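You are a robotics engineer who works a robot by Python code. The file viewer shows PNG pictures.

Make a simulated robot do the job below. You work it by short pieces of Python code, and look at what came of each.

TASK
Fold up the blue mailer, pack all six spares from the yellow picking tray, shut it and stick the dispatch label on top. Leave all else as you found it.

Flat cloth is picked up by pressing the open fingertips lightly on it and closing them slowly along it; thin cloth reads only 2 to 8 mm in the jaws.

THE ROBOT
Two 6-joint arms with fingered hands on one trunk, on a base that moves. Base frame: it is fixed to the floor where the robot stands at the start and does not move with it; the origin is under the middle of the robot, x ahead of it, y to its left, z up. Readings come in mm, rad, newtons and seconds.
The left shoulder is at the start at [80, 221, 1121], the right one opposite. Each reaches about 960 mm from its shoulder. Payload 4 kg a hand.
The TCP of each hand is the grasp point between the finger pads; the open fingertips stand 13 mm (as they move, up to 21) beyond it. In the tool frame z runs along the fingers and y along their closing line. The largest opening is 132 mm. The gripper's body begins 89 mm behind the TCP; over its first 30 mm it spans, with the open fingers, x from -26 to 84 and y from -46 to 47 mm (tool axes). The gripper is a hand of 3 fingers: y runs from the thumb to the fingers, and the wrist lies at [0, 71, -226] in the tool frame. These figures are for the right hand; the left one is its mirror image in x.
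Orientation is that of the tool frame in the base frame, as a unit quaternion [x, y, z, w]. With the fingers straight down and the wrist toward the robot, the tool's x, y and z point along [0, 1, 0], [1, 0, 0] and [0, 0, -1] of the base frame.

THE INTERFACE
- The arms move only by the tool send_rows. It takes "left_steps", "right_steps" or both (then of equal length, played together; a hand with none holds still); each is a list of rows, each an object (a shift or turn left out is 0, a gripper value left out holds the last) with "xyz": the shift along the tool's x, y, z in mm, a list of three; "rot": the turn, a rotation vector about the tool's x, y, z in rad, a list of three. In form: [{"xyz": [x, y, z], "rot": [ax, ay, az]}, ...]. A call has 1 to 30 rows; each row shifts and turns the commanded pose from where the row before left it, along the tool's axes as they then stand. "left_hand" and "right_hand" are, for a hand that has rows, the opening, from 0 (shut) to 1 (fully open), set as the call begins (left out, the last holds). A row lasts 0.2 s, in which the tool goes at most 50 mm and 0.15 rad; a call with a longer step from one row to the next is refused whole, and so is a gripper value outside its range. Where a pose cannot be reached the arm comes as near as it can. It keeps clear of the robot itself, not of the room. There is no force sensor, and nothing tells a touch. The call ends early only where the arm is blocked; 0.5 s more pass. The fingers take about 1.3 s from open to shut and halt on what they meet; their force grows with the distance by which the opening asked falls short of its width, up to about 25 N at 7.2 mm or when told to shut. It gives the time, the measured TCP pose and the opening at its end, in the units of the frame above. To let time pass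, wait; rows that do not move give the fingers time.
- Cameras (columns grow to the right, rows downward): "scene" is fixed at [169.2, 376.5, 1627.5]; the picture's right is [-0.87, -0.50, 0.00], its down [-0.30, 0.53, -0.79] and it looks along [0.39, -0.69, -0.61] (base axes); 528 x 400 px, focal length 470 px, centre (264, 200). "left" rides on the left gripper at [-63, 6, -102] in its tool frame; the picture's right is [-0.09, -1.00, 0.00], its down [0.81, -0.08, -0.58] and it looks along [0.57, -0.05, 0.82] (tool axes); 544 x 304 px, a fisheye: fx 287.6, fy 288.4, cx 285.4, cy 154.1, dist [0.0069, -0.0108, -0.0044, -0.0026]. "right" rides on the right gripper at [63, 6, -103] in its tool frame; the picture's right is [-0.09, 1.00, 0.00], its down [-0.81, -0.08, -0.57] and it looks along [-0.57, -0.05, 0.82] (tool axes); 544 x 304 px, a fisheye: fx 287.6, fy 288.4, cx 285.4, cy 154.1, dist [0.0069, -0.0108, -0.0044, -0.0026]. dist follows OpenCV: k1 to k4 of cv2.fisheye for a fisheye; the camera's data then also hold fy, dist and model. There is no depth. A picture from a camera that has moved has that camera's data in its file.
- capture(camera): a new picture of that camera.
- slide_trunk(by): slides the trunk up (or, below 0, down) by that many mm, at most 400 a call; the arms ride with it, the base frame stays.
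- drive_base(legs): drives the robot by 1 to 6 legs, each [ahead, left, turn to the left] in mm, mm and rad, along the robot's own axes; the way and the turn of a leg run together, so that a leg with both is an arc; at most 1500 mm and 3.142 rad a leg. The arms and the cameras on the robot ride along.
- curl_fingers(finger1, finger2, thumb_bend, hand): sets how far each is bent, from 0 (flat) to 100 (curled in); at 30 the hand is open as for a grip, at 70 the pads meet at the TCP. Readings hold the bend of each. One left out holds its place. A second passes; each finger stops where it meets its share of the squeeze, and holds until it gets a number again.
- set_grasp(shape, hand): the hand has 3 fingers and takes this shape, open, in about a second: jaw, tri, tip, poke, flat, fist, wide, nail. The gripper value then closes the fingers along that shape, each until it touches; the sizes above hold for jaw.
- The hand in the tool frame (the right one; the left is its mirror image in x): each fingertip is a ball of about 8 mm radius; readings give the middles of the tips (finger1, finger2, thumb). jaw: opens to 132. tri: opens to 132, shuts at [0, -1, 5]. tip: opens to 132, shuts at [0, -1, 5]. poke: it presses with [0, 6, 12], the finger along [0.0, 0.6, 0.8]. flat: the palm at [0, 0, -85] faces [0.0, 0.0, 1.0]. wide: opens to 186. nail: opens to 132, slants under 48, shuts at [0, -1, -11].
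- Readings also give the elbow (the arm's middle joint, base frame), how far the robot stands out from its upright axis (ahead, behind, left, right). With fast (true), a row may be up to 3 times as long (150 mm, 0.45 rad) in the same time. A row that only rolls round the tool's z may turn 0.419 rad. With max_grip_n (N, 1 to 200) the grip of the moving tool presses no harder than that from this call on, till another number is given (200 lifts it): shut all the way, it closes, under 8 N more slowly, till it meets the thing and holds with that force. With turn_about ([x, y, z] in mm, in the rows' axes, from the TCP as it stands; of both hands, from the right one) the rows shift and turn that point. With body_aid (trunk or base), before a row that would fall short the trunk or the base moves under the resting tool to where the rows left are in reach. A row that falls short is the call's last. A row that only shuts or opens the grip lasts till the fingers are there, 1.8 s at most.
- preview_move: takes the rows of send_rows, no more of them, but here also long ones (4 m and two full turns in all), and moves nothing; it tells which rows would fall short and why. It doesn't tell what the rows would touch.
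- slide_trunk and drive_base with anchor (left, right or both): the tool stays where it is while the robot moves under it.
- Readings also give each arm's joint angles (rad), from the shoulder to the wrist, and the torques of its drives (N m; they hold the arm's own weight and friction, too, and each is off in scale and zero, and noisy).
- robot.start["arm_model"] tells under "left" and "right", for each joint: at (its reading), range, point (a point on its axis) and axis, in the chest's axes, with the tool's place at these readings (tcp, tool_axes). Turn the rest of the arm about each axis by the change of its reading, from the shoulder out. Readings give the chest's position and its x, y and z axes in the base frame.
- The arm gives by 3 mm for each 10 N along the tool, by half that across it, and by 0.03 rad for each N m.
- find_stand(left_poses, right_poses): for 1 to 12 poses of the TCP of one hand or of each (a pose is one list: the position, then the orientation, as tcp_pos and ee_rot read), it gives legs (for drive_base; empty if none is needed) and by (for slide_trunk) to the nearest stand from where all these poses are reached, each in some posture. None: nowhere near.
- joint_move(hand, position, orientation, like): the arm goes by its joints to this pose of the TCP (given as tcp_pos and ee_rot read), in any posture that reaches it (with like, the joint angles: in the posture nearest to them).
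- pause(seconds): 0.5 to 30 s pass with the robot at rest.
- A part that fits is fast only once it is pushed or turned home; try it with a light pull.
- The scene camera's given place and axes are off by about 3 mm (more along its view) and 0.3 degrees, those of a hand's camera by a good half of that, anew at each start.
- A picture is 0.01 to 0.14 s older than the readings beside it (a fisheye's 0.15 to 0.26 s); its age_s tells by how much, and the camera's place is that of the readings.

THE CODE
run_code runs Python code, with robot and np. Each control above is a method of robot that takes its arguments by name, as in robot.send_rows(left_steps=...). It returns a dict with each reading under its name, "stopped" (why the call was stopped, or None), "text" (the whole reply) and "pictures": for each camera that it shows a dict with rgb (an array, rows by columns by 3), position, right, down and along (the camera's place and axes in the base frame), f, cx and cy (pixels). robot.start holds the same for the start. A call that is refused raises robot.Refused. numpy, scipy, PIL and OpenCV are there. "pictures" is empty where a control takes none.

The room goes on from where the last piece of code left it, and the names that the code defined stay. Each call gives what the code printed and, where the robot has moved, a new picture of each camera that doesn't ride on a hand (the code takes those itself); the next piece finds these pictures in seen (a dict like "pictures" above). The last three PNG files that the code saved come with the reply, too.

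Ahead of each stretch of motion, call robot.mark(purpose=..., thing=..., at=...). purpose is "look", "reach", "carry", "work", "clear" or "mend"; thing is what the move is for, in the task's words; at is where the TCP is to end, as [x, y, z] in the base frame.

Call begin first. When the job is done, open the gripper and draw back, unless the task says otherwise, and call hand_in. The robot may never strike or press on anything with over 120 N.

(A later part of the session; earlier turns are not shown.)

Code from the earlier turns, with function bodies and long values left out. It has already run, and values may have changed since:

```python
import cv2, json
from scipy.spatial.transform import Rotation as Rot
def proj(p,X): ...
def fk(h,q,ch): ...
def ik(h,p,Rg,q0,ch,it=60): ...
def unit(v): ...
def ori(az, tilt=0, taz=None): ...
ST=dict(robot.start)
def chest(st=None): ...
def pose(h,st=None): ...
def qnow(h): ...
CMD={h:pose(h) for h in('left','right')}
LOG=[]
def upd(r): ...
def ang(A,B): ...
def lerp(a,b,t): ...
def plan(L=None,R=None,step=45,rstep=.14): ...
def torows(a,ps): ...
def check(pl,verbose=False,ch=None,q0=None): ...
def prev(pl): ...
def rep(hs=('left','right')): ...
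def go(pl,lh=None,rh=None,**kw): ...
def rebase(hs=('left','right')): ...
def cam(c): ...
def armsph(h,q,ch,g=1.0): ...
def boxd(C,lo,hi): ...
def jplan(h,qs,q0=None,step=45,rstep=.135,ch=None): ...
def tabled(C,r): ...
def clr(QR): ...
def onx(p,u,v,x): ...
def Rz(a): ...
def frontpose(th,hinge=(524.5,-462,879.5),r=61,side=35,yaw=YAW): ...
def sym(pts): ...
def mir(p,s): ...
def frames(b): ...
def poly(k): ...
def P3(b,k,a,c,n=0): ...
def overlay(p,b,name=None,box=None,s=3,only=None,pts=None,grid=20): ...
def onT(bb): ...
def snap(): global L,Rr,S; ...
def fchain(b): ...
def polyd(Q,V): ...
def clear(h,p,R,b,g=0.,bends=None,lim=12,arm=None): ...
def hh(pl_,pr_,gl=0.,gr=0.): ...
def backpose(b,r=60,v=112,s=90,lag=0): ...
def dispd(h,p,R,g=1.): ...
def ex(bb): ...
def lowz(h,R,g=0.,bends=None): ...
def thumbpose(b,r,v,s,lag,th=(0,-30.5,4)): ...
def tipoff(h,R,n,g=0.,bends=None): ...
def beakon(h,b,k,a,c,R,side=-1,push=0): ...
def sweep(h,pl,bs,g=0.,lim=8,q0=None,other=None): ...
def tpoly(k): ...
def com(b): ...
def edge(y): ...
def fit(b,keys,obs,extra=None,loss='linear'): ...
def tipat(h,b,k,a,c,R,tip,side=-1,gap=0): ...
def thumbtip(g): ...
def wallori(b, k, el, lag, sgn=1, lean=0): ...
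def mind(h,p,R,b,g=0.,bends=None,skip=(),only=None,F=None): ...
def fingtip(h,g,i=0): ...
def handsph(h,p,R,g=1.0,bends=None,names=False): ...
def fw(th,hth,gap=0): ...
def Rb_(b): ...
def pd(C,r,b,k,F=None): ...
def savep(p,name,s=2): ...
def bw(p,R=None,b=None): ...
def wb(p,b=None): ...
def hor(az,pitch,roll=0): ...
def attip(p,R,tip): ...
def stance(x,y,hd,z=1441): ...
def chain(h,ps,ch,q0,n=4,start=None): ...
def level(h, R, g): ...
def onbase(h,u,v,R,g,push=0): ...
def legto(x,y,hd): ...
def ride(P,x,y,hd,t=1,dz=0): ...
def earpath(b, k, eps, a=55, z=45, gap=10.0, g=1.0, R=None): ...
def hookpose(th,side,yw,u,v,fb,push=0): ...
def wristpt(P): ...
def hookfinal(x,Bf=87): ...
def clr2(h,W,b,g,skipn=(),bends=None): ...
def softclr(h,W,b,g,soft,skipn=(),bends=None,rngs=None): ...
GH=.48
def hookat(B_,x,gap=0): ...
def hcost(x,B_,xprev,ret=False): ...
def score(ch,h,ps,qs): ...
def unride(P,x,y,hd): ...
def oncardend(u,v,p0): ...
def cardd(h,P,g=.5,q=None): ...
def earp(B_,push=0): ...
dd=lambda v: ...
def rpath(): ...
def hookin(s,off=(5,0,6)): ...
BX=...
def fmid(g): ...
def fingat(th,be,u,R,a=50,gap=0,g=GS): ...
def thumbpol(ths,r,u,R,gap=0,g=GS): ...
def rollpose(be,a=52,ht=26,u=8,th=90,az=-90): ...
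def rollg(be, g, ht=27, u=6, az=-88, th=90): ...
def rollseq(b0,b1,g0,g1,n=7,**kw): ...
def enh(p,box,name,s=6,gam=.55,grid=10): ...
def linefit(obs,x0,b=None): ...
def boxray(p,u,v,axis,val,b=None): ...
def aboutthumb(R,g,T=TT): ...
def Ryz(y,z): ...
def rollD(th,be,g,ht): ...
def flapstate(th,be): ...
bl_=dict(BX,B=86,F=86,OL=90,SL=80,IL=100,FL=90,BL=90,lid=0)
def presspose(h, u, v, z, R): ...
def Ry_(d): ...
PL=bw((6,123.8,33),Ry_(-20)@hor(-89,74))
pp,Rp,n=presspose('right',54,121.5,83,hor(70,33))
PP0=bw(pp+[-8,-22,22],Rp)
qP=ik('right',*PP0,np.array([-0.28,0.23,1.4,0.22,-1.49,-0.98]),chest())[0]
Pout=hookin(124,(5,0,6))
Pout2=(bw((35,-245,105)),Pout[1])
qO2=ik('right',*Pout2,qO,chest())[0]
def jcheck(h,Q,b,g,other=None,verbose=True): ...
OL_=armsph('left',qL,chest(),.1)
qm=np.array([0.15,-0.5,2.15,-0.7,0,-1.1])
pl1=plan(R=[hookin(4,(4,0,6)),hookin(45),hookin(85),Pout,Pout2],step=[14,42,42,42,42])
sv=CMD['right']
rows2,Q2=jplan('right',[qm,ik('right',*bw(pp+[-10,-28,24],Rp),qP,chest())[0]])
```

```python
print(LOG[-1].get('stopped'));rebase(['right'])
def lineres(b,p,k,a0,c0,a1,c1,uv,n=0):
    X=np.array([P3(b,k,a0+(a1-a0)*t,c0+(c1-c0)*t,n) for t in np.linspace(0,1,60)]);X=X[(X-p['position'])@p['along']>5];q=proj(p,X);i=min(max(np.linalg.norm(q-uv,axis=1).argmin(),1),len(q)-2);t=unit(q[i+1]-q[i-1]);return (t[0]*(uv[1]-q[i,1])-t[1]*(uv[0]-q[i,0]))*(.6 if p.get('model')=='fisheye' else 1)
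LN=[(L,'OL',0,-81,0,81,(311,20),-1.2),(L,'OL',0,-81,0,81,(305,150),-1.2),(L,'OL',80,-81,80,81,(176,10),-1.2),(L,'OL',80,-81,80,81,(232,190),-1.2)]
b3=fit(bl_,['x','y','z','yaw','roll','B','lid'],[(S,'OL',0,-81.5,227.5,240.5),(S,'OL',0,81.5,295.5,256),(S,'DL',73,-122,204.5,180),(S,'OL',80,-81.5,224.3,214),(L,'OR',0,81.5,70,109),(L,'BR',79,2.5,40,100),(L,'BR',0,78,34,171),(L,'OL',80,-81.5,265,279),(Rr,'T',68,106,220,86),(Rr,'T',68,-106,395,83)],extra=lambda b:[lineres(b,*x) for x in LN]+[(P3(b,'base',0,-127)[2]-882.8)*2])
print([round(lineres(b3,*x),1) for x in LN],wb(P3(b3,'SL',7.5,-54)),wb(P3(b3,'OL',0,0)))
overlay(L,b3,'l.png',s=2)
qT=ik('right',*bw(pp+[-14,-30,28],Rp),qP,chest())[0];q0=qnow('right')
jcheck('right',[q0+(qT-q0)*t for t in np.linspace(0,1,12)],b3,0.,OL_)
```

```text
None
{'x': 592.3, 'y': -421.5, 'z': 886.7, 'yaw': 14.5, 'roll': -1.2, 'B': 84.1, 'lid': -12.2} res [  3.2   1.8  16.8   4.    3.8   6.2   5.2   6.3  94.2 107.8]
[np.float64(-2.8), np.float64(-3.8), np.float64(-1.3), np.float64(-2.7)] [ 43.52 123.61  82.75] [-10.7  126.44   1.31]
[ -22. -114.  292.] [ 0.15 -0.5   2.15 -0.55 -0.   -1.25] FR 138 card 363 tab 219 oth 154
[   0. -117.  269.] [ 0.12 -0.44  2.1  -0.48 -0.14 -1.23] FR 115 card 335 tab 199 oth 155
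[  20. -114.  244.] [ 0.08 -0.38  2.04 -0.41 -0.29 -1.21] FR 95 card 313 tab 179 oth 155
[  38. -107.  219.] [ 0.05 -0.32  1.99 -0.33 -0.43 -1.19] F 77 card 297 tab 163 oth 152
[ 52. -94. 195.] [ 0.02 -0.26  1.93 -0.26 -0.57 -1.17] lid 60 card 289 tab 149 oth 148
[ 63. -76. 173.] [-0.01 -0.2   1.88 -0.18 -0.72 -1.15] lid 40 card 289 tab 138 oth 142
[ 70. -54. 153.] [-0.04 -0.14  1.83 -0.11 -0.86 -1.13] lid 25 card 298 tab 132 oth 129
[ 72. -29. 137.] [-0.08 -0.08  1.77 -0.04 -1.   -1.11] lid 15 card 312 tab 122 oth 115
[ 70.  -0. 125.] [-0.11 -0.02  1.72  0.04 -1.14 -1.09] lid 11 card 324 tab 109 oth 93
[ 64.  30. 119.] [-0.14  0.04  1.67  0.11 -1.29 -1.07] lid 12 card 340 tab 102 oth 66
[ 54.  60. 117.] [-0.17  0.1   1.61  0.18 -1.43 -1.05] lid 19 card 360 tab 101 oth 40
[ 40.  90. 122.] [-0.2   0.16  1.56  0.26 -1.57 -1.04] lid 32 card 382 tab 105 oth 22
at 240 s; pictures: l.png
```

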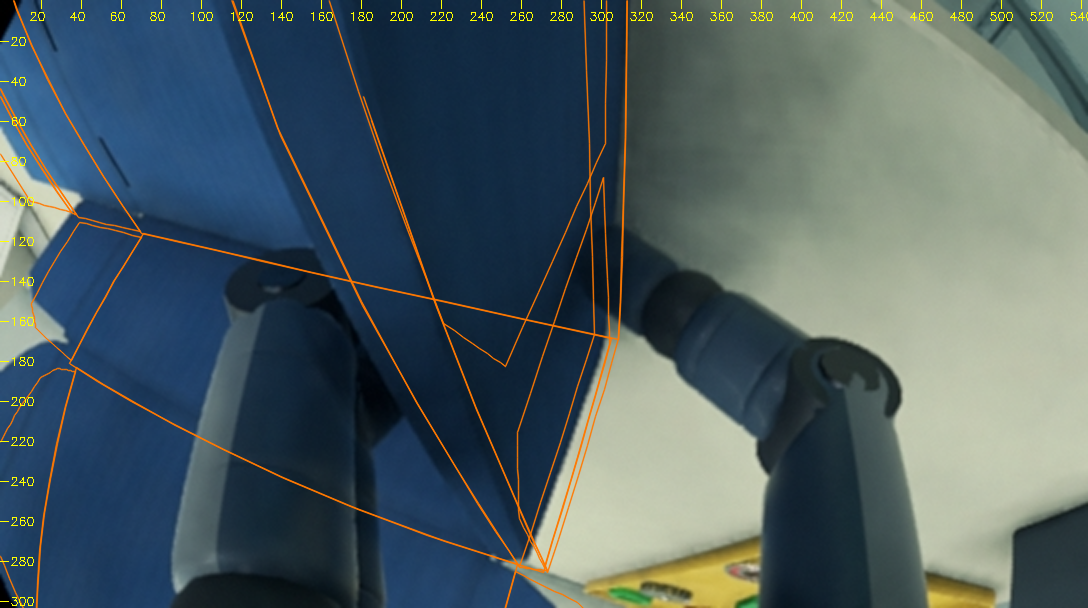

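```python
b3=fit(bl_,['x','y','z','yaw','roll','B','lid'],[(S,'OL',0,-81.5,227.5,240.5),(S,'OL',0,81.5,295.5,256),(S,'DL',73,-122,204.5,180),(S,'OL',80,-81.5,224.3,214),(L,'OR',0,81.5,70,109),(L,'BR',79,2.5,40,100),(L,'BR',0,78,34,171),(L,'OL',80,-81.5,265,279),(Rr,'T',68,-106,220,86),(Rr,'T',68,106,395,83)],extra=lambda b:[lineres(b,*x) for x in LN]+[(P3(b,'base',0,-127)[2]-882.8)*2])
print([round(lineres(b3,*x),1) for x in LN],wb(P3(b3,'SL',7.5,-54)),wb(P3(b3,'OL',0,0)))
overlay(L,b3,'l.png',s=2)
qT=np.array([-0.10,-0.3,2.0,-0.1,-0.85,-1.1])
jcheck('right',[q0+(qT-q0)*t for t in np.linspace(0,1,7)],b3,0.,OL_)
```

```text
{'x': 594.4, 'y': -423.6, 'z': 882.6, 'yaw': 12.3, 'roll': 0.0, 'B': 84.1, 'lid': 3.0} res [1.7 1.4 6.  1.5 0.8 1.1 0.5 2.  0.9 1. ]
[np.float64(-1.2), np.float64(0.4), np.float64(0.0), np.float64(1.3)] [ 49.84 117.59  81.2 ] [ -4.27 124.2   -0.1 ]
[ -22. -114.  292.] [ 0.15 -0.5   2.15 -0.55 -0.   -1.25] T 111 card 363 tab 219 oth 154
[  -9. -111.  274.] [ 0.11 -0.47  2.12 -0.48 -0.14 -1.22] T 97 card 347 tab 203 oth 150
[   1. -103.  254.] [ 0.06 -0.43  2.1  -0.4  -0.28 -1.2 ] T 85 card 334 tab 188 oth 142
[  9. -91. 233.] [ 0.02 -0.4   2.08 -0.33 -0.43 -1.17] T 75 card 327 tab 174 oth 131
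[ 13. -74. 211.] [-0.02 -0.37  2.05 -0.25 -0.57 -1.15] lid 68 card 327 tab 162 oth 118
[ 13. -53. 191.] [-0.06 -0.33  2.02 -0.18 -0.71 -1.12] lid 65 card 333 tab 153 oth 103
[  9. -28. 171.] [-0.1  -0.3   2.   -0.1  -0.85 -1.1 ] lid 67 card 346 tab 146 oth 86
at 240 s; pictures: l.png
```

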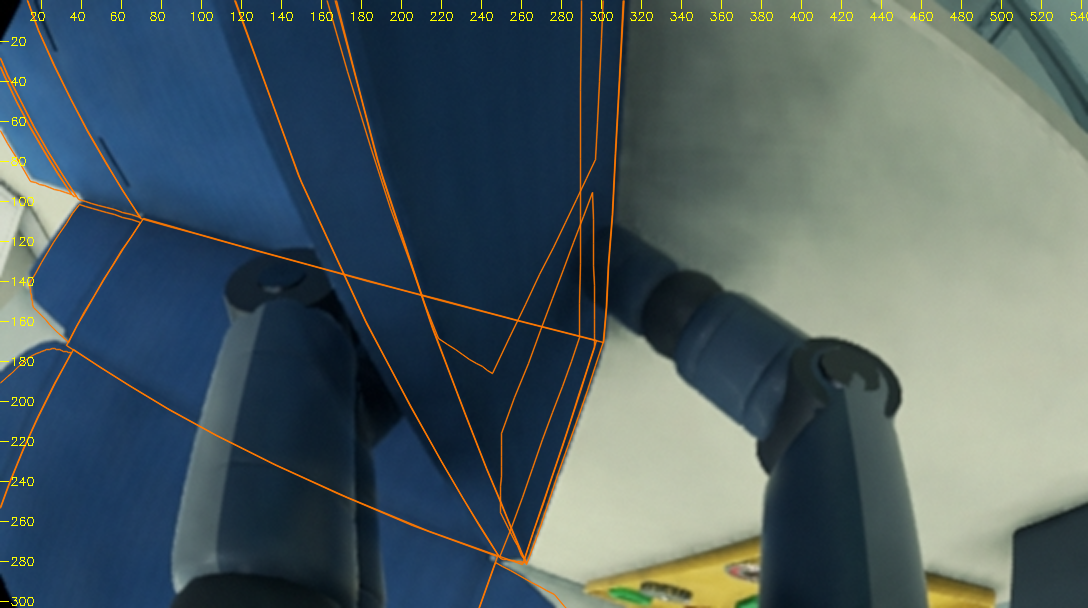

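```python
for k in('x','y','yaw','B','lid'):BX[k]=b3[k]
BX.update(F=86,OL=90,SL=80,IL=100,FL=90,BL=90)
def jmove(h,q):
    p,R=fk(h,q,chest())[:2];r=upd(robot.joint_move(hand=h,position=[float(x) for x in p],orientation=[float(x) for x in Rot.from_matrix(R).as_quat()],like=[float(x) for x in np.insert(q,2,0)]));rebase([h]);print(h,qnow(h),pose(h)[0]-p);return r
jmove('right',qT)
PP0=bw(pp+[-3,-4,10],Rp)
pl=plan(R=[bw(pp+[-14,-50,34],Rp),PP0],step=[42,30]);check(pl);sweep('right',pl['right'],BX,0.,lim=12,other=(pose('left'),.08))
go(pl);rep(['left'])
snap();overlay(L,BX,'l.png',s=2);overlay(Rr,BX,'r.png',s=2)
```

```text
right [-0.1  -0.3   2.01 -0.1  -0.85 -1.1 ] [ 0.36 -0.12 -0.73]
right rows 8 margin 0.40 err 0.0 jump 0.16 |q6|min 1.01 elbow zmin 1160 q [-0.25  0.2   1.46  0.25 -1.5  -1.02]
0 [ 612. -430. 1046.] m0.59  [] (78, 'wrist', 'f1p')
1 [ 613. -413. 1039.] m0.63  [] (71, 'wrist', 'f1p')
2 [ 614. -396. 1032.] m0.68  [] (66, 'wrist', 'f1p')
3 [ 616. -380. 1025.] m0.58  [] (57, 'f2p', 'f1tip')
4 [ 617. -363. 1018.] m0.48  [] (44, 'f2p', 'f1tip')
5 [ 618. -346. 1010.] m0.40  [] (33, 'f2p', 'f1tip')
6 [ 619. -323.  998.] m0.45  [] (22, 'f2p', 'f1tip')
7 [ 619. -299.  986.] m0.50  ['SL:thd 10o', 'IL:thd 10o'] (20, 'f2p', 'thm')
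right tcp [ 620.  -298.4  987.6] dev [1.  0.8 1.2] rotdev [-0.0, 0.0, 0.0] grip 0.1 q [-0.25  0.19  1.48  0.25 -1.51 -1.02]
left tcp [ 576.5 -297.4  915.7] dev [-1.   0.4 -0.1] rotdev [-0.003, 0.002, -0.002] grip 10.6 q [-0.47  0.06  1.54 -0.53 -1.53 -0.97]
at 244 s; pictures: scene, l.png, r.png
```

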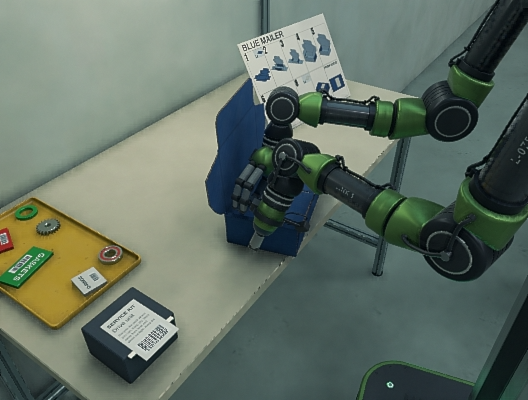

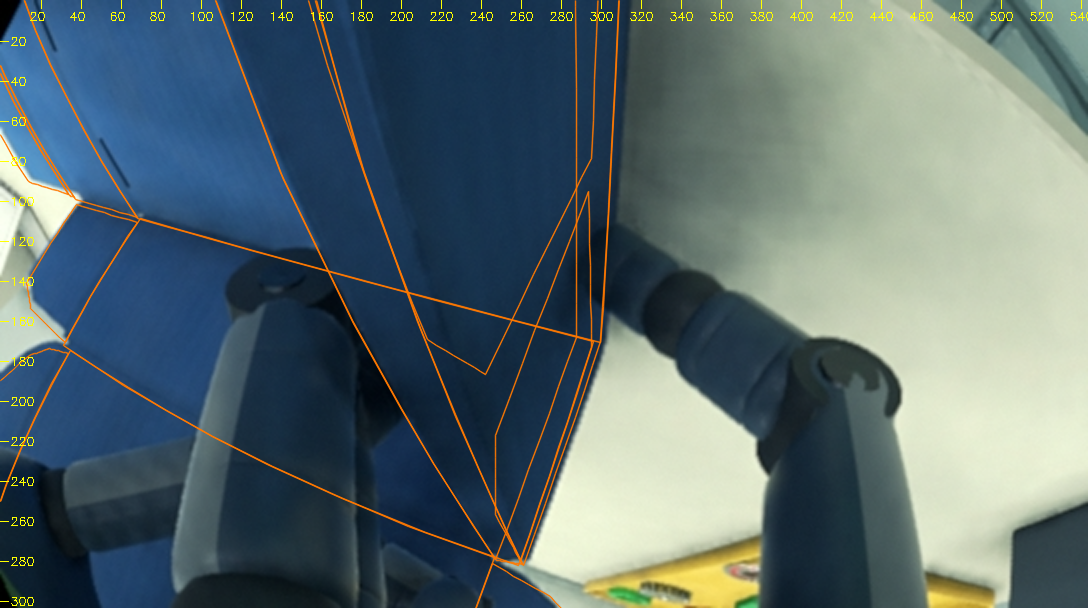

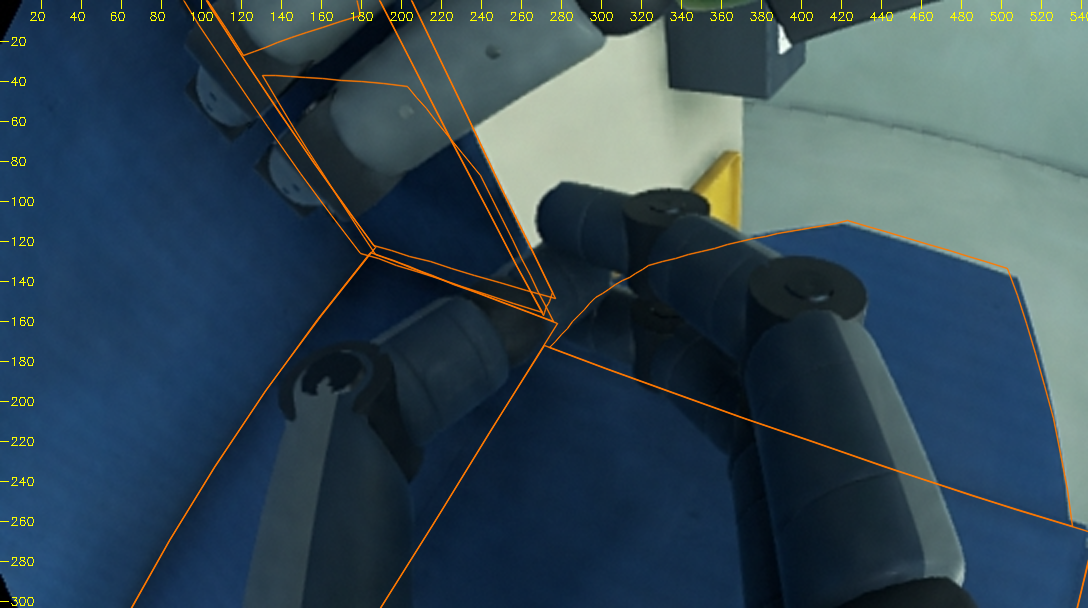

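```python
print(ST['right_bend'],[wb(pose('right')[0]+pose('right')[1]@np.array(t)).round(1) for t in ST['right_fingertips']])
bq=dict(BX,SL=76,IL=104)
for dz in np.arange(10,-6,-1):
    P=bw(pp+[-2,1,dz],Rp);d=min(clr2('right',P,bq,0.)[k] for k in('SL','IL','OL'))
    if d<=0:break
print('contact at',dz,clear('right',*P,bq,0.,lim=10))
L0=L
robot.mark(purpose='work',thing='top of the left side wall',at=P[0].round().tolist())
go(plan(R=[bw(pp+[-2,1,dz+2],Rp),bw(pp+[-2,1,dz-10],Rp)],step=[10,4]));upd(robot.pause(seconds=.5));rep();print(ST['right_joint torques'],ST['left_bend'])
snap();enh(L0,(90,0,330,200),'l0.png',s=4,gam=.8);enh(L,(90,0,330,200),'l.png',s=4,gam=.8);overlay(Rr,BX,'r.png',s=2)
```

```text
[73.0, 73.0, 74.0] [array([ 41.7, 124.8, 103.6]), array([ 64.9, 116.1, 102.9]), array([ 51.8, 116.5, 103.3])]
contact at 1 ['BL:thtip 5i', 'OL:thtip 4i', 'SL:thd -0o', 'IL:thd -0o']
right tcp [ 619.6 -293.9  972.1] dev [0.7 0.2 4.7] rotdev [0.007, -0.004, 0.003] grip 0.1 q [-0.26  0.2   1.42  0.26 -1.46 -1.02]
left tcp [ 576.4 -297.6  915.3] dev [-1.1  0.2 -0.5] rotdev [-0.003, 0.002, -0.002] grip 10.3 q [-0.47  0.07  1.54 -0.53 -1.53 -0.97]
right tcp [ 619.6 -294.2  972. ] dev [ 0.7 -0.1  4.6] rotdev [0.007, -0.003, 0.001] grip 0.1 q [-0.26  0.2   1.42  0.26 -1.46 -1.02]
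[-2.49, 9.47, -0.68, 1.64, -1.18, 0.33, 0.23] [68.0, 68.0, 69.0]
at 246 s; pictures: scene, l0.png, l.png, r.png
```

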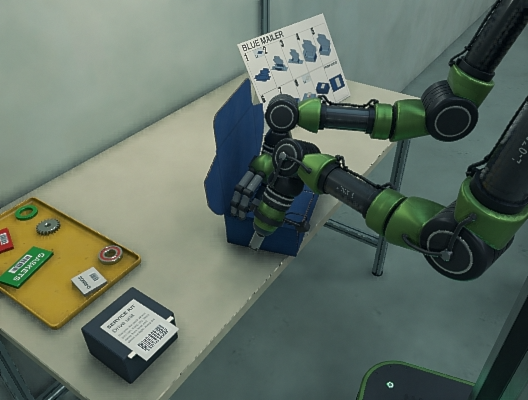

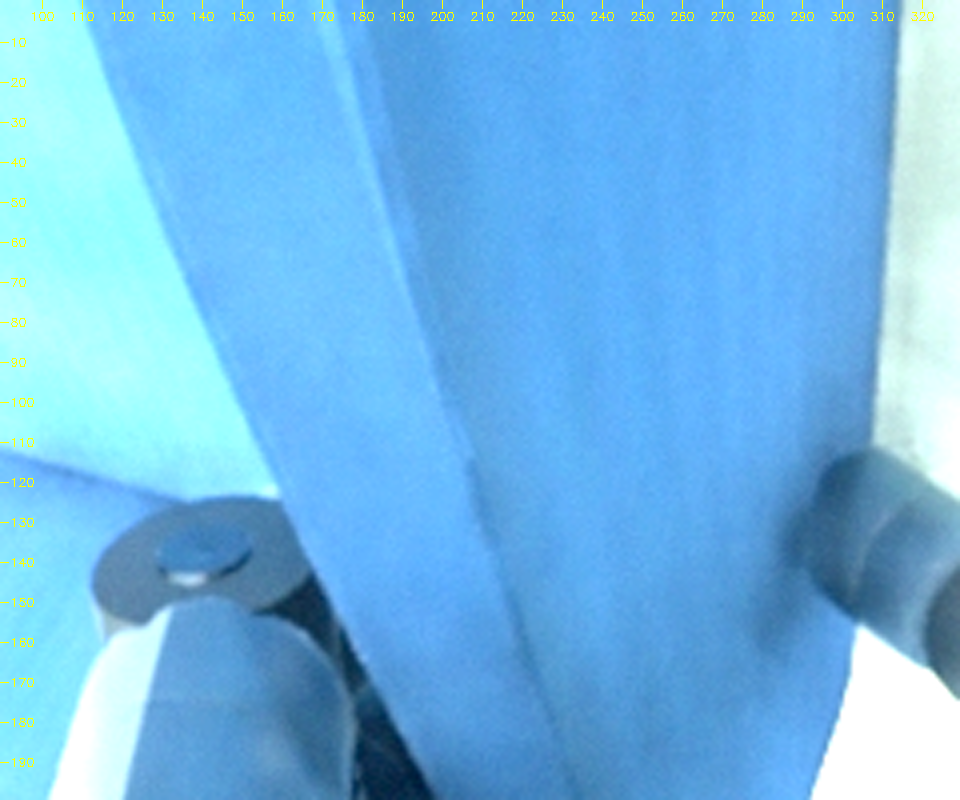

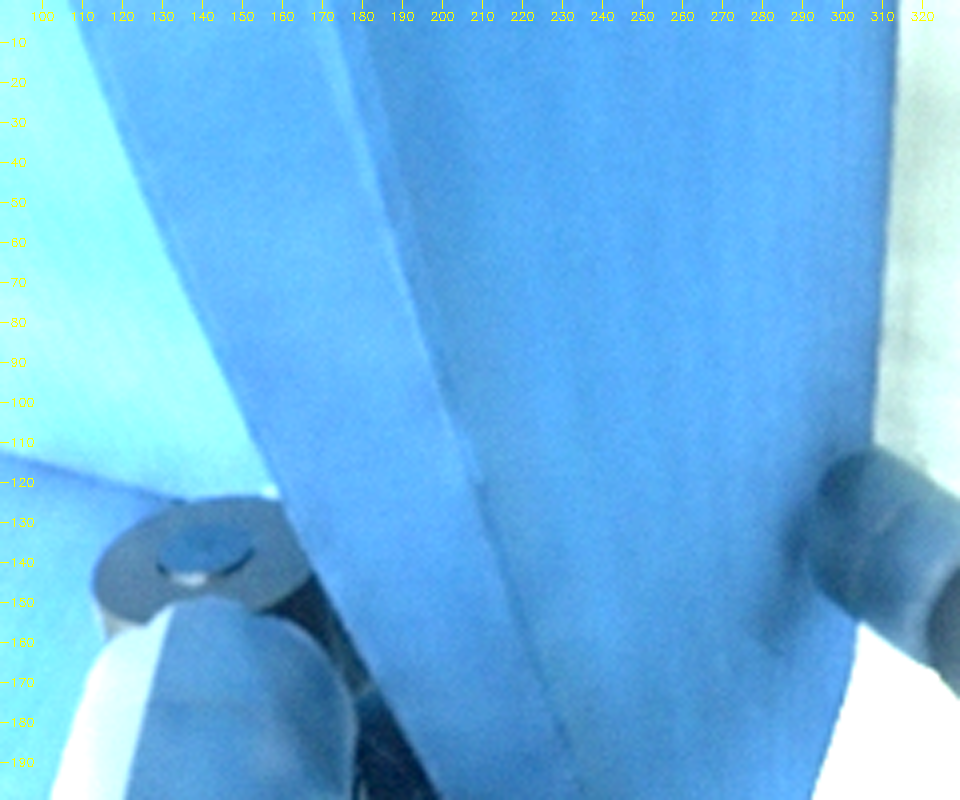

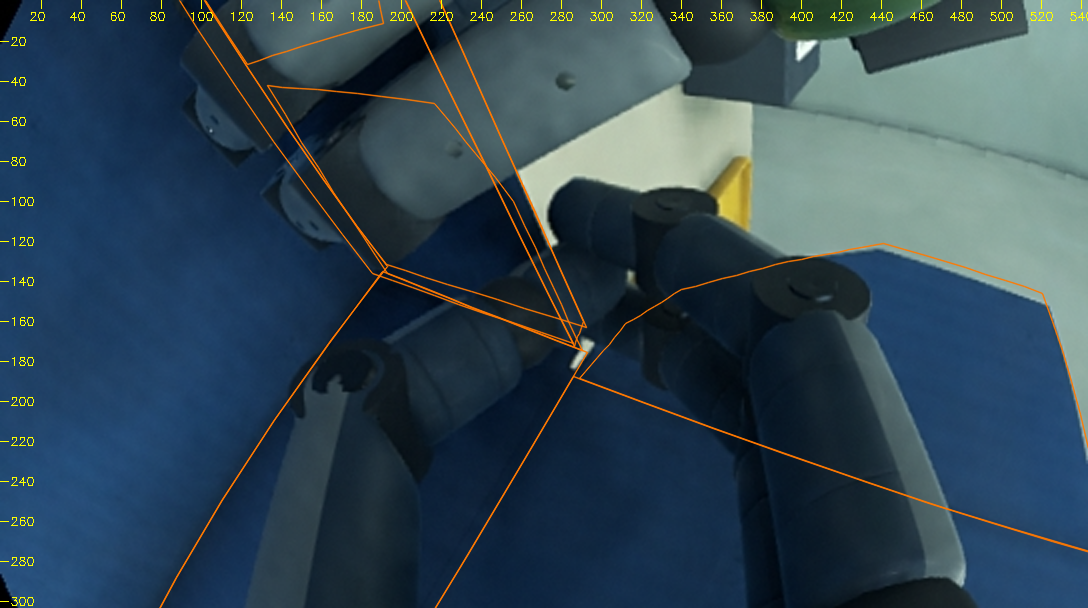

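```python
enh(Rr,(80,0,240,170),'r.png',s=6,gam=.9);print(wb(Rr['position']),wb(L['position']),ST['right_bend'],[wb(pose('right')[0]+pose('right')[1]@np.array(t)).round(1) for t in ST['right_fingertips']],[wb(pose('left')[0]+pose('left')[1]@np.array(t)).round(1) for t in ST['left_fingertips']])
print('inner',linefit([(L,107,0),(L,158,120),(L,198,200),(Rr,259,86),(Rr,277,121)],[119,81]))
```

```text
[-36.77  65.09 148.7 ] [-85.14 150.34 104.4 ] [72.0, 72.0, 74.0] [array([ 42.9, 130.8,  90.4]), array([ 65.8, 123.5,  89.7]), array([ 52.2, 122.3,  90.3])] [array([ -2.1, 113.7,  28.4]), array([ 20.4, 113.4,  36.6]), array([ 11. , 135.1,  27.2])]
inner (array([124.1,  84.3]), array([ 0.4, -1. ,  0.7,  1.1, -1.3]))
at 246 s; pictures: r.png
```

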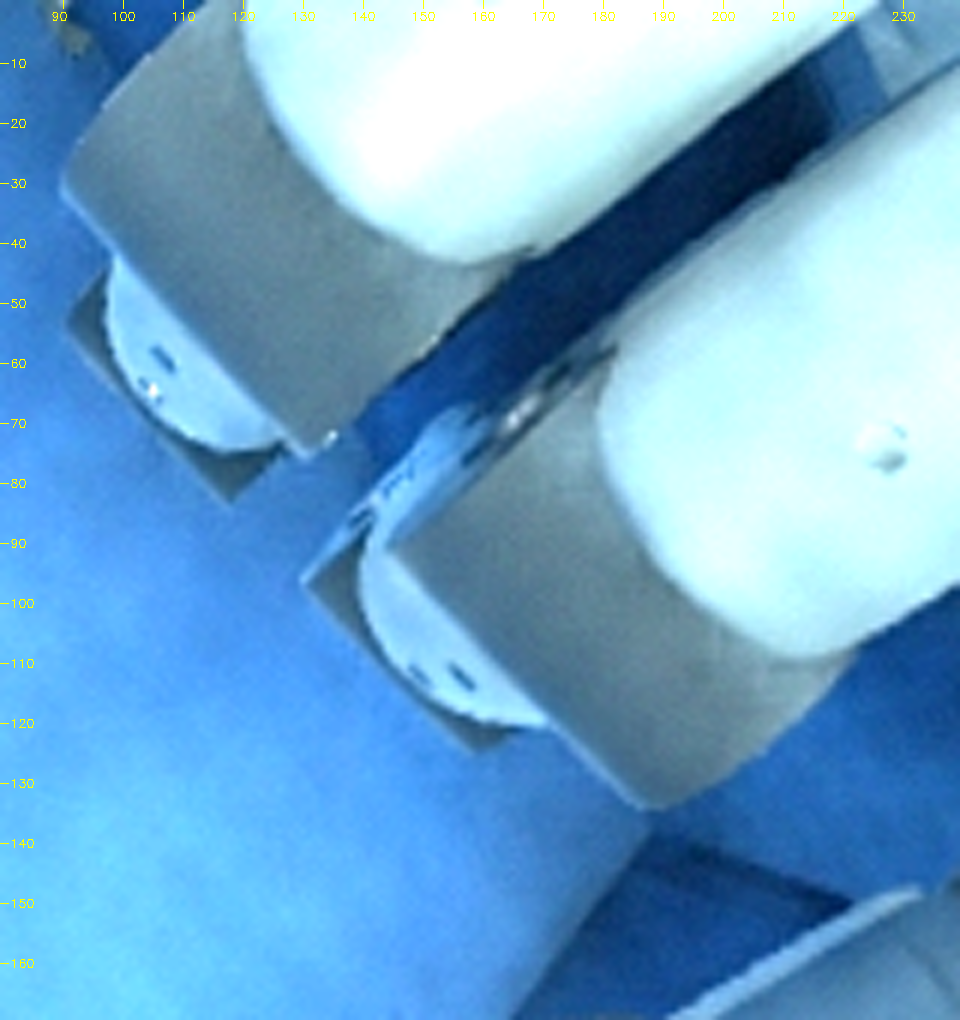

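```python
L0=L;R0_=Rr
go({'left':[CMD['left']]*3},lh=0.,max_grip_n=200);upd(robot.pause(seconds=.6));rep();print(ST['right_joint torques'],ST['left_bend'])
L1=cam('left')
go(plan(R=[bw(pp+[-2,1,dz-15],Rp)],step=2.5));upd(robot.pause(seconds=.5));rep();print(ST['right_joint torques'],ST['left_bend'],ST['right_bend'])
print([wb(pose('right')[0]+pose('right')[1]@np.array(t)).round(1) for t in ST['right_fingertips']],[wb(pose('left')[0]+pose('left')[1]@np.array(t)).round(1) for t in ST['left_fingertips']])
snap()
def edges(p,row):
    g=cv2.GaussianBlur(p['rgb'].astype(float).sum(2),(3,3),0)[row];d=np.abs(np.diff(g));a=100+d[100:150].argmax();b=165+d[165:215].argmax();c=295+d[295:330].argmax();return int(a),int(b),int(c)
for p in(L0,L1,L):print([edges(p,r) for r in(10,40,70)])
enh(L,(90,0,330,200),'l.png',s=4,gam=.8);enh(Rr,(40,0,300,170),'r.png',s=4,gam=.9)
```

```text
left tcp [ 576.5 -297.5  915.3] dev [-1.   0.3 -0.5] rotdev [-0.001, 0.002, 0.001] grip 9.8 q [-0.47  0.07  1.54 -0.53 -1.53 -0.97]
left tcp [ 576.6 -297.5  915.3] dev [-0.9  0.3 -0.5] rotdev [-0.001, 0.002, 0.001] grip 9.8 q [-0.47  0.07  1.54 -0.53 -1.53 -0.97]
right tcp [ 619.1 -293.7  971.8] dev [0.2 0.4 4.4] rotdev [0.004, -0.001, 0.002] grip 0.1 q [-0.26  0.2   1.42  0.26 -1.46 -1.02]
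[-2.91, 9.76, -0.69, 2.43, -0.89, 0.4, 0.17] [68.0, 68.0, 69.0]
right tcp [ 619.2 -293.7  970.9] dev [0.3 0.4 8.5] rotdev [0.004, -0.005, 0.0] grip 0.1 q [-0.26  0.2   1.41  0.26 -1.45 -1.03]
left tcp [ 577.3 -297.4  915.9] dev [-0.2  0.4  0.1] rotdev [-0.001, 0.002, 0.001] grip 9.8 q [-0.47  0.07  1.53 -0.53 -1.53 -0.97]
right tcp [ 619.3 -293.8  970.6] dev [0.4 0.3 8.2] rotdev [0.008, -0.006, 0.002] grip 0.1 q [-0.26  0.2   1.41  0.26 -1.45 -1.03]
[-2.37, 6.92, -0.6, -0.56, -1.95, 0.07, 0.35] [68.0, 68.0, 69.0] [72.0, 71.0, 74.0]
[array([ 43.5, 131.2,  87.5]), array([ 65.6, 123.9,  88.3]), array([ 52.6, 123.1,  91.8])] [array([ -1.2, 113.6,  29. ]), array([ 22.1, 114.3,  37.2]), array([ 12. , 133.6,  28.1])]
[(110, 174, 314), (121, 182, 312), (134, 191, 310)]
[(104, 168, 312), (116, 177, 310), (129, 186, 309)]
[(106, 170, 312), (118, 178, 310), (131, 188, 308)]
at 249 s; pictures: scene, l.png, r.png
```

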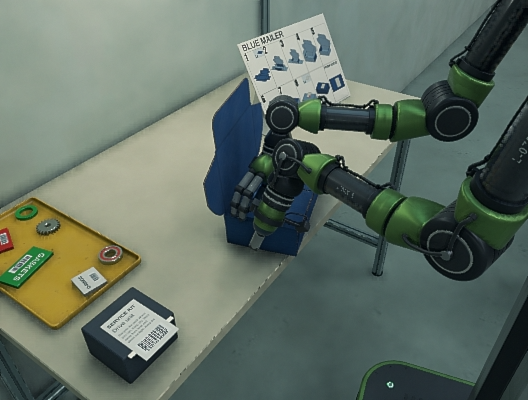

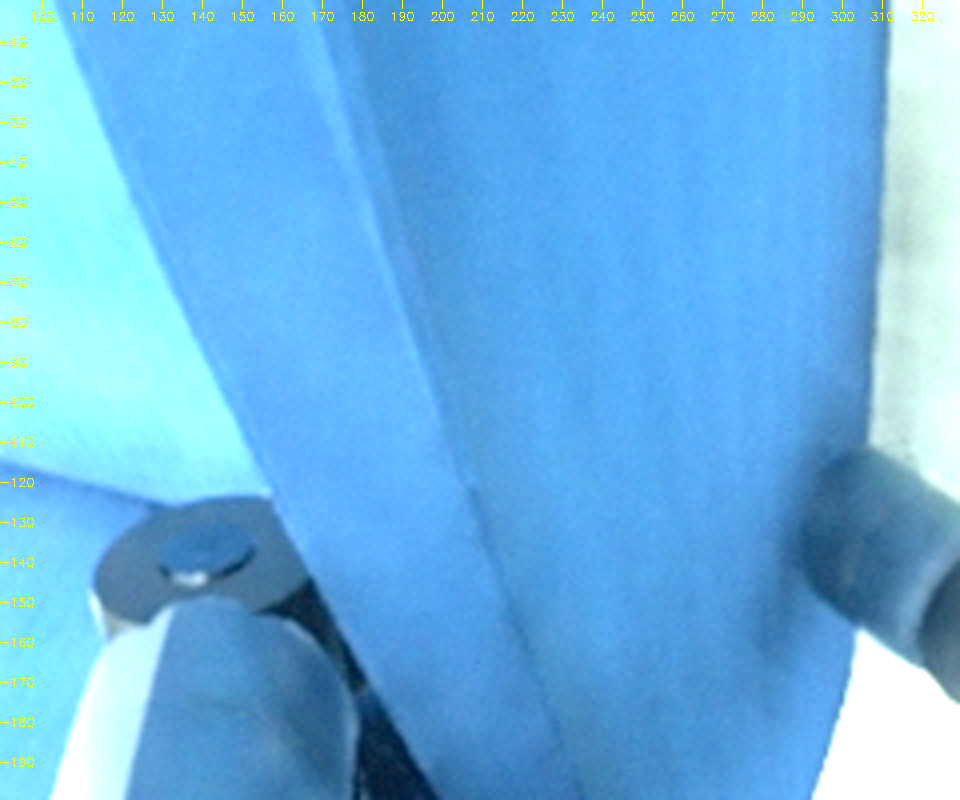

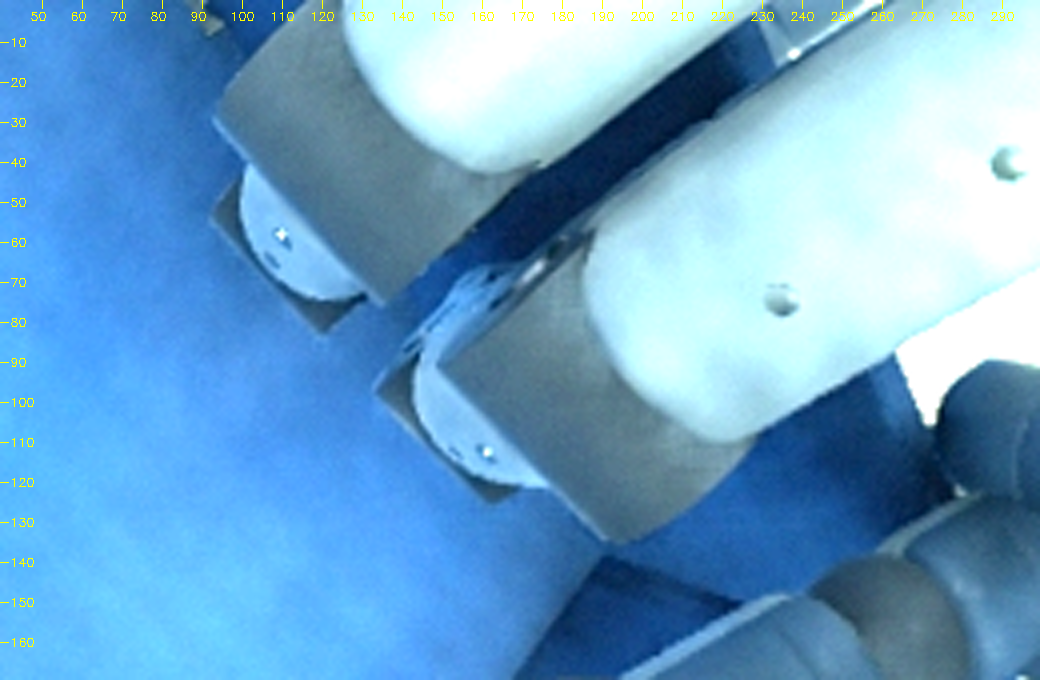

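```python
robot.mark(purpose='clear',thing='top of the left side wall',at=bw(pp+[-18,-75,22]).round().tolist())
go(plan(R=[bw(pp+[-4,-6,12],Rp),bw(pp+[-18,-75,22],Rp)],step=[16,40]));rep(['left'])
snap();overlay(Rr,BX,'r.png',s=2);enh(Rr,(90,0,290,150),'r2.png',s=6,gam=.9)
print([edges(L,r) for r in(10,40,70)])
```

```text
right tcp [ 619.  -371.9  999.2] dev [-0.5 -0.2  0.8] rotdev [0.002, -0.0, 0.0] grip 0.1 q [-0.09  0.12  1.6   0.28 -1.6  -1.15]
left tcp [ 578.  -297.8  915.7] dev [ 0.5  0.  -0.1] rotdev [-0.001, 0.002, -0.001] grip 9.9 q [-0.47  0.07  1.54 -0.53 -1.53 -0.97]
[(105, 168, 313), (116, 176, 311), (129, 185, 310)]
at 253 s; pictures: scene, r.png, r2.png
```

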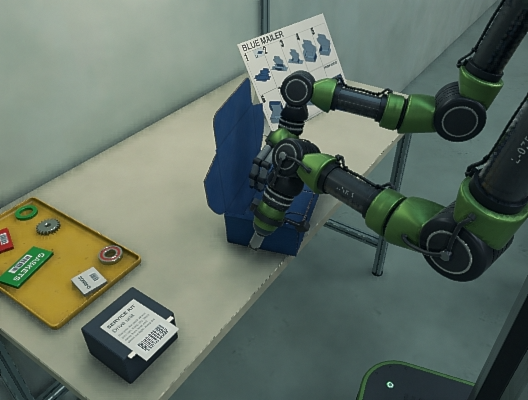

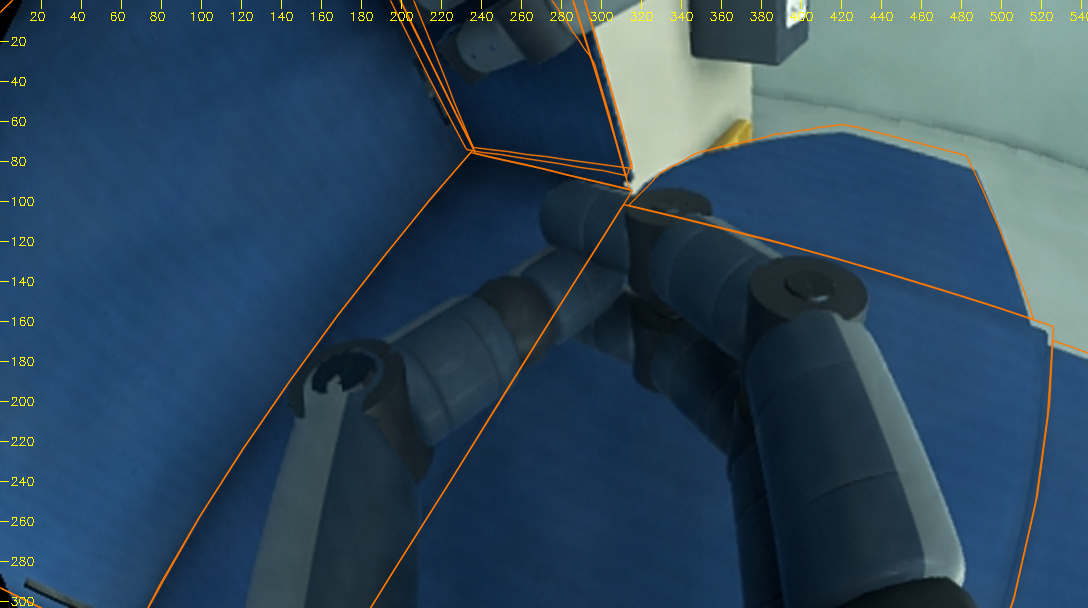

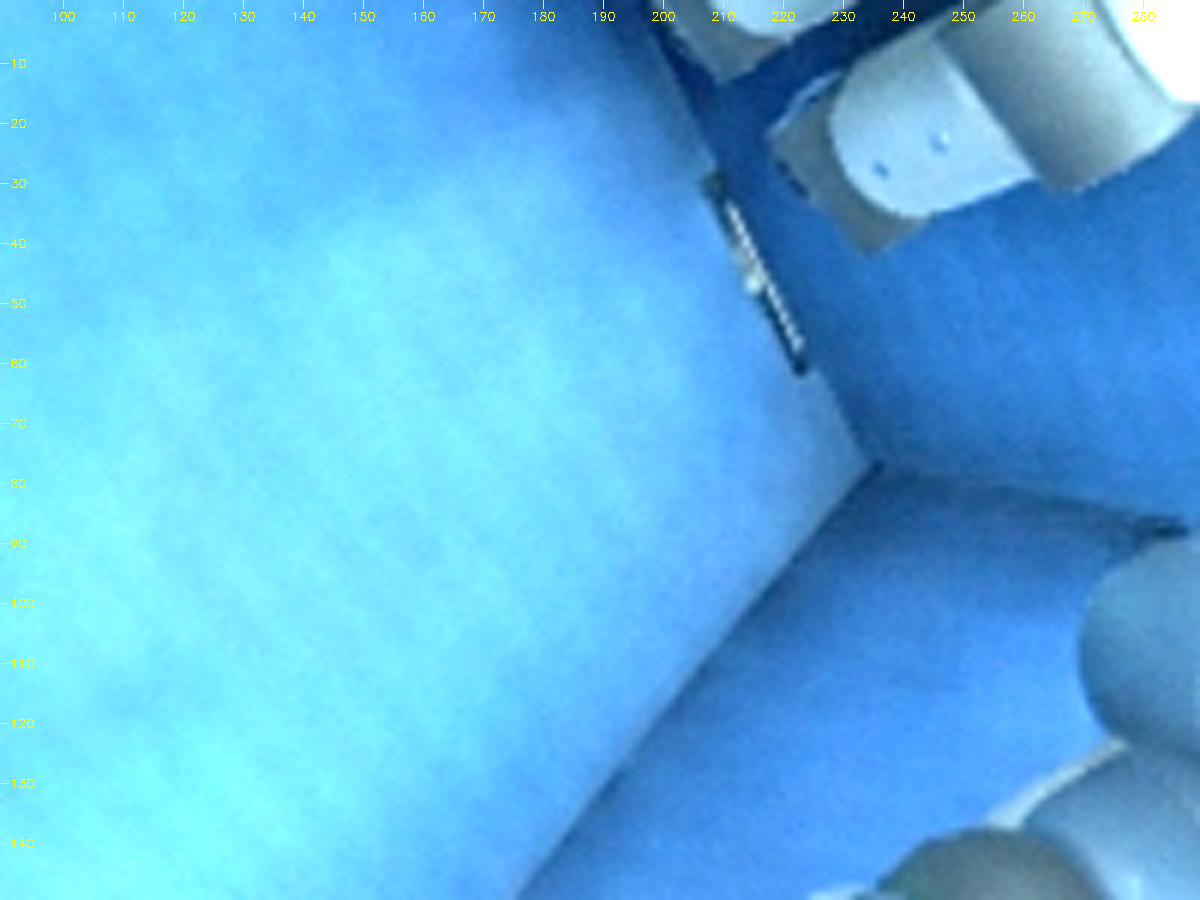

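```python
robot.mark(purpose='work',thing='left inner wall of the blue mailer',at=PL[0].round().tolist())
go({'left':[CMD['left']]*4},lh=.2);upd(robot.pause(seconds=.7));print(ST['left_bend'],[wb(pose('left')[0]+pose('left')[1]@np.array(t)).round(1) for t in ST['left_fingertips']])
snap();enh(Rr,(90,0,290,150),'r2.png',s=6,gam=.9);savep(L,'l.png')
```

```text
left tcp [ 577.8 -297.9  915.7] dev [ 0.3 -0.1 -0.1] rotdev [-0.003, 0.002, -0.002] grip 16.4 q [-0.47  0.07  1.54 -0.53 -1.53 -0.97]
[64.0, 65.0, 65.0] [array([ -1. , 107.1,  28.9]), array([ 21.7, 108.7,  37.1]), array([ 13.9, 141.1,  24.7])]
at 260 s; pictures: scene, r2.png, l.png
```

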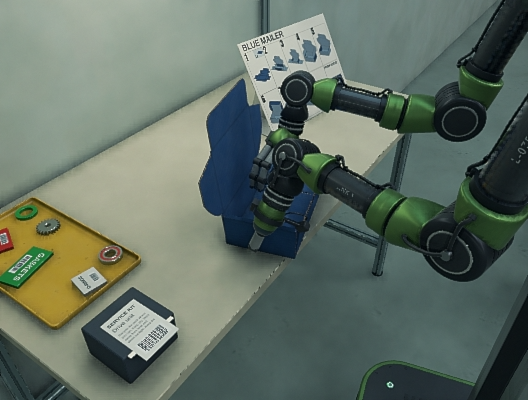

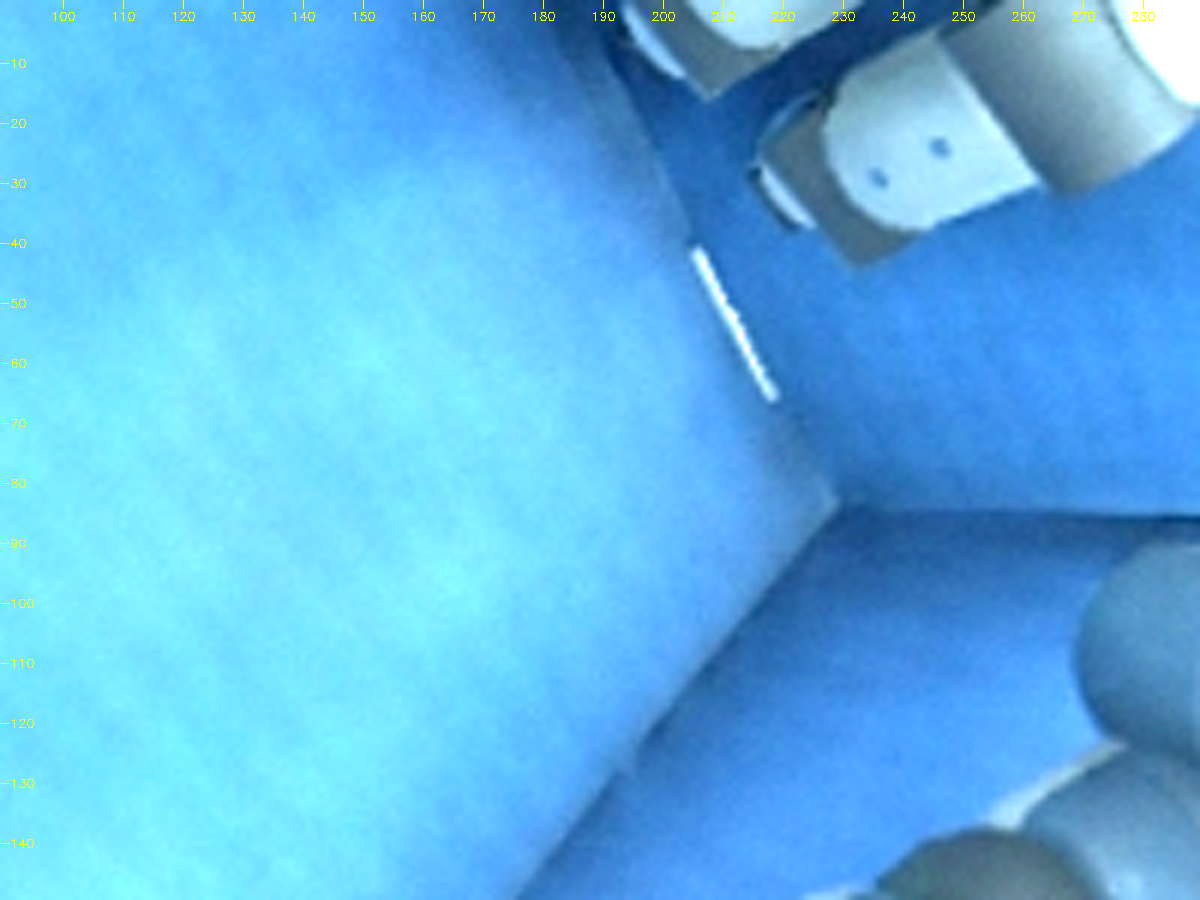

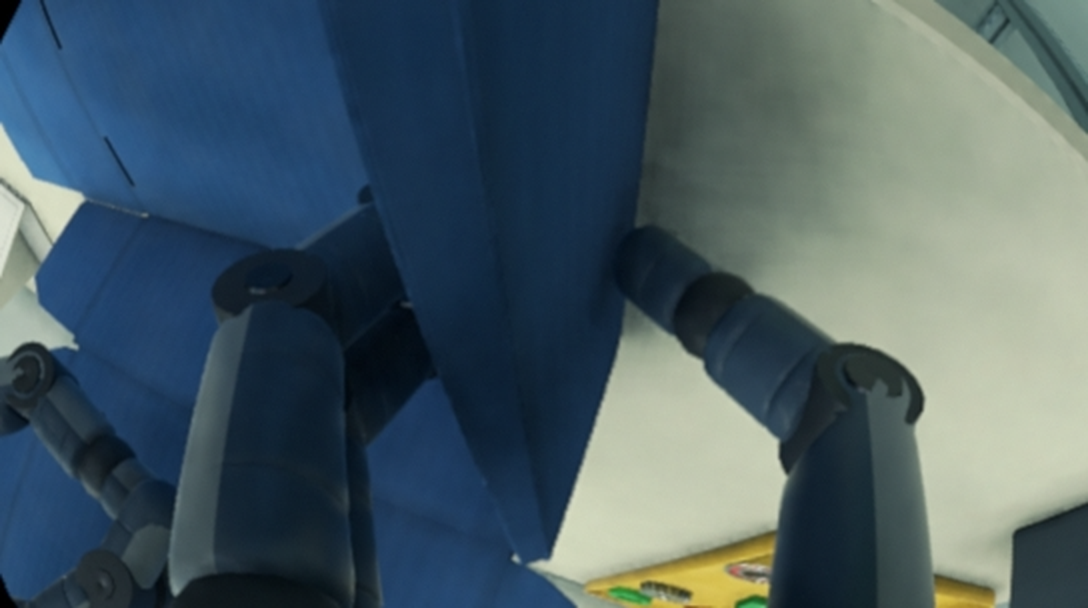

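```python
go({'left':[CMD['left']]*5},lh=0.,max_grip_n=8);upd(robot.pause(seconds=1.2));print(ST['left_bend'],ST['left_grip_width'],[wb(pose('left')[0]+pose('left')[1]@np.array(t)).round(1) for t in ST['left_fingertips']])
snap();overlay(Rr,BX,'r.png',box=(150,0,400,150),s=5);overlay(L,BX,'l.png',s=2);overlay(S,BX,'s.png',box=(190,60,340,280),s=4)
```

```text
left tcp [ 577.7 -297.8  915.7] dev [ 0.2  0.  -0.1] rotdev [-0.003, 0.002, -0.002] grip 13.3 q [-0.47  0.06  1.54 -0.53 -1.53 -0.97]
[67.0, 68.0, 67.0] 13.3 [array([ -0.2, 113.2,  28.5]), array([ 21.1, 113.5,  37.4]), array([ 12.3, 136.1,  27.5])]
at 267 s; pictures: scene, r.png, l.png, s.png
```

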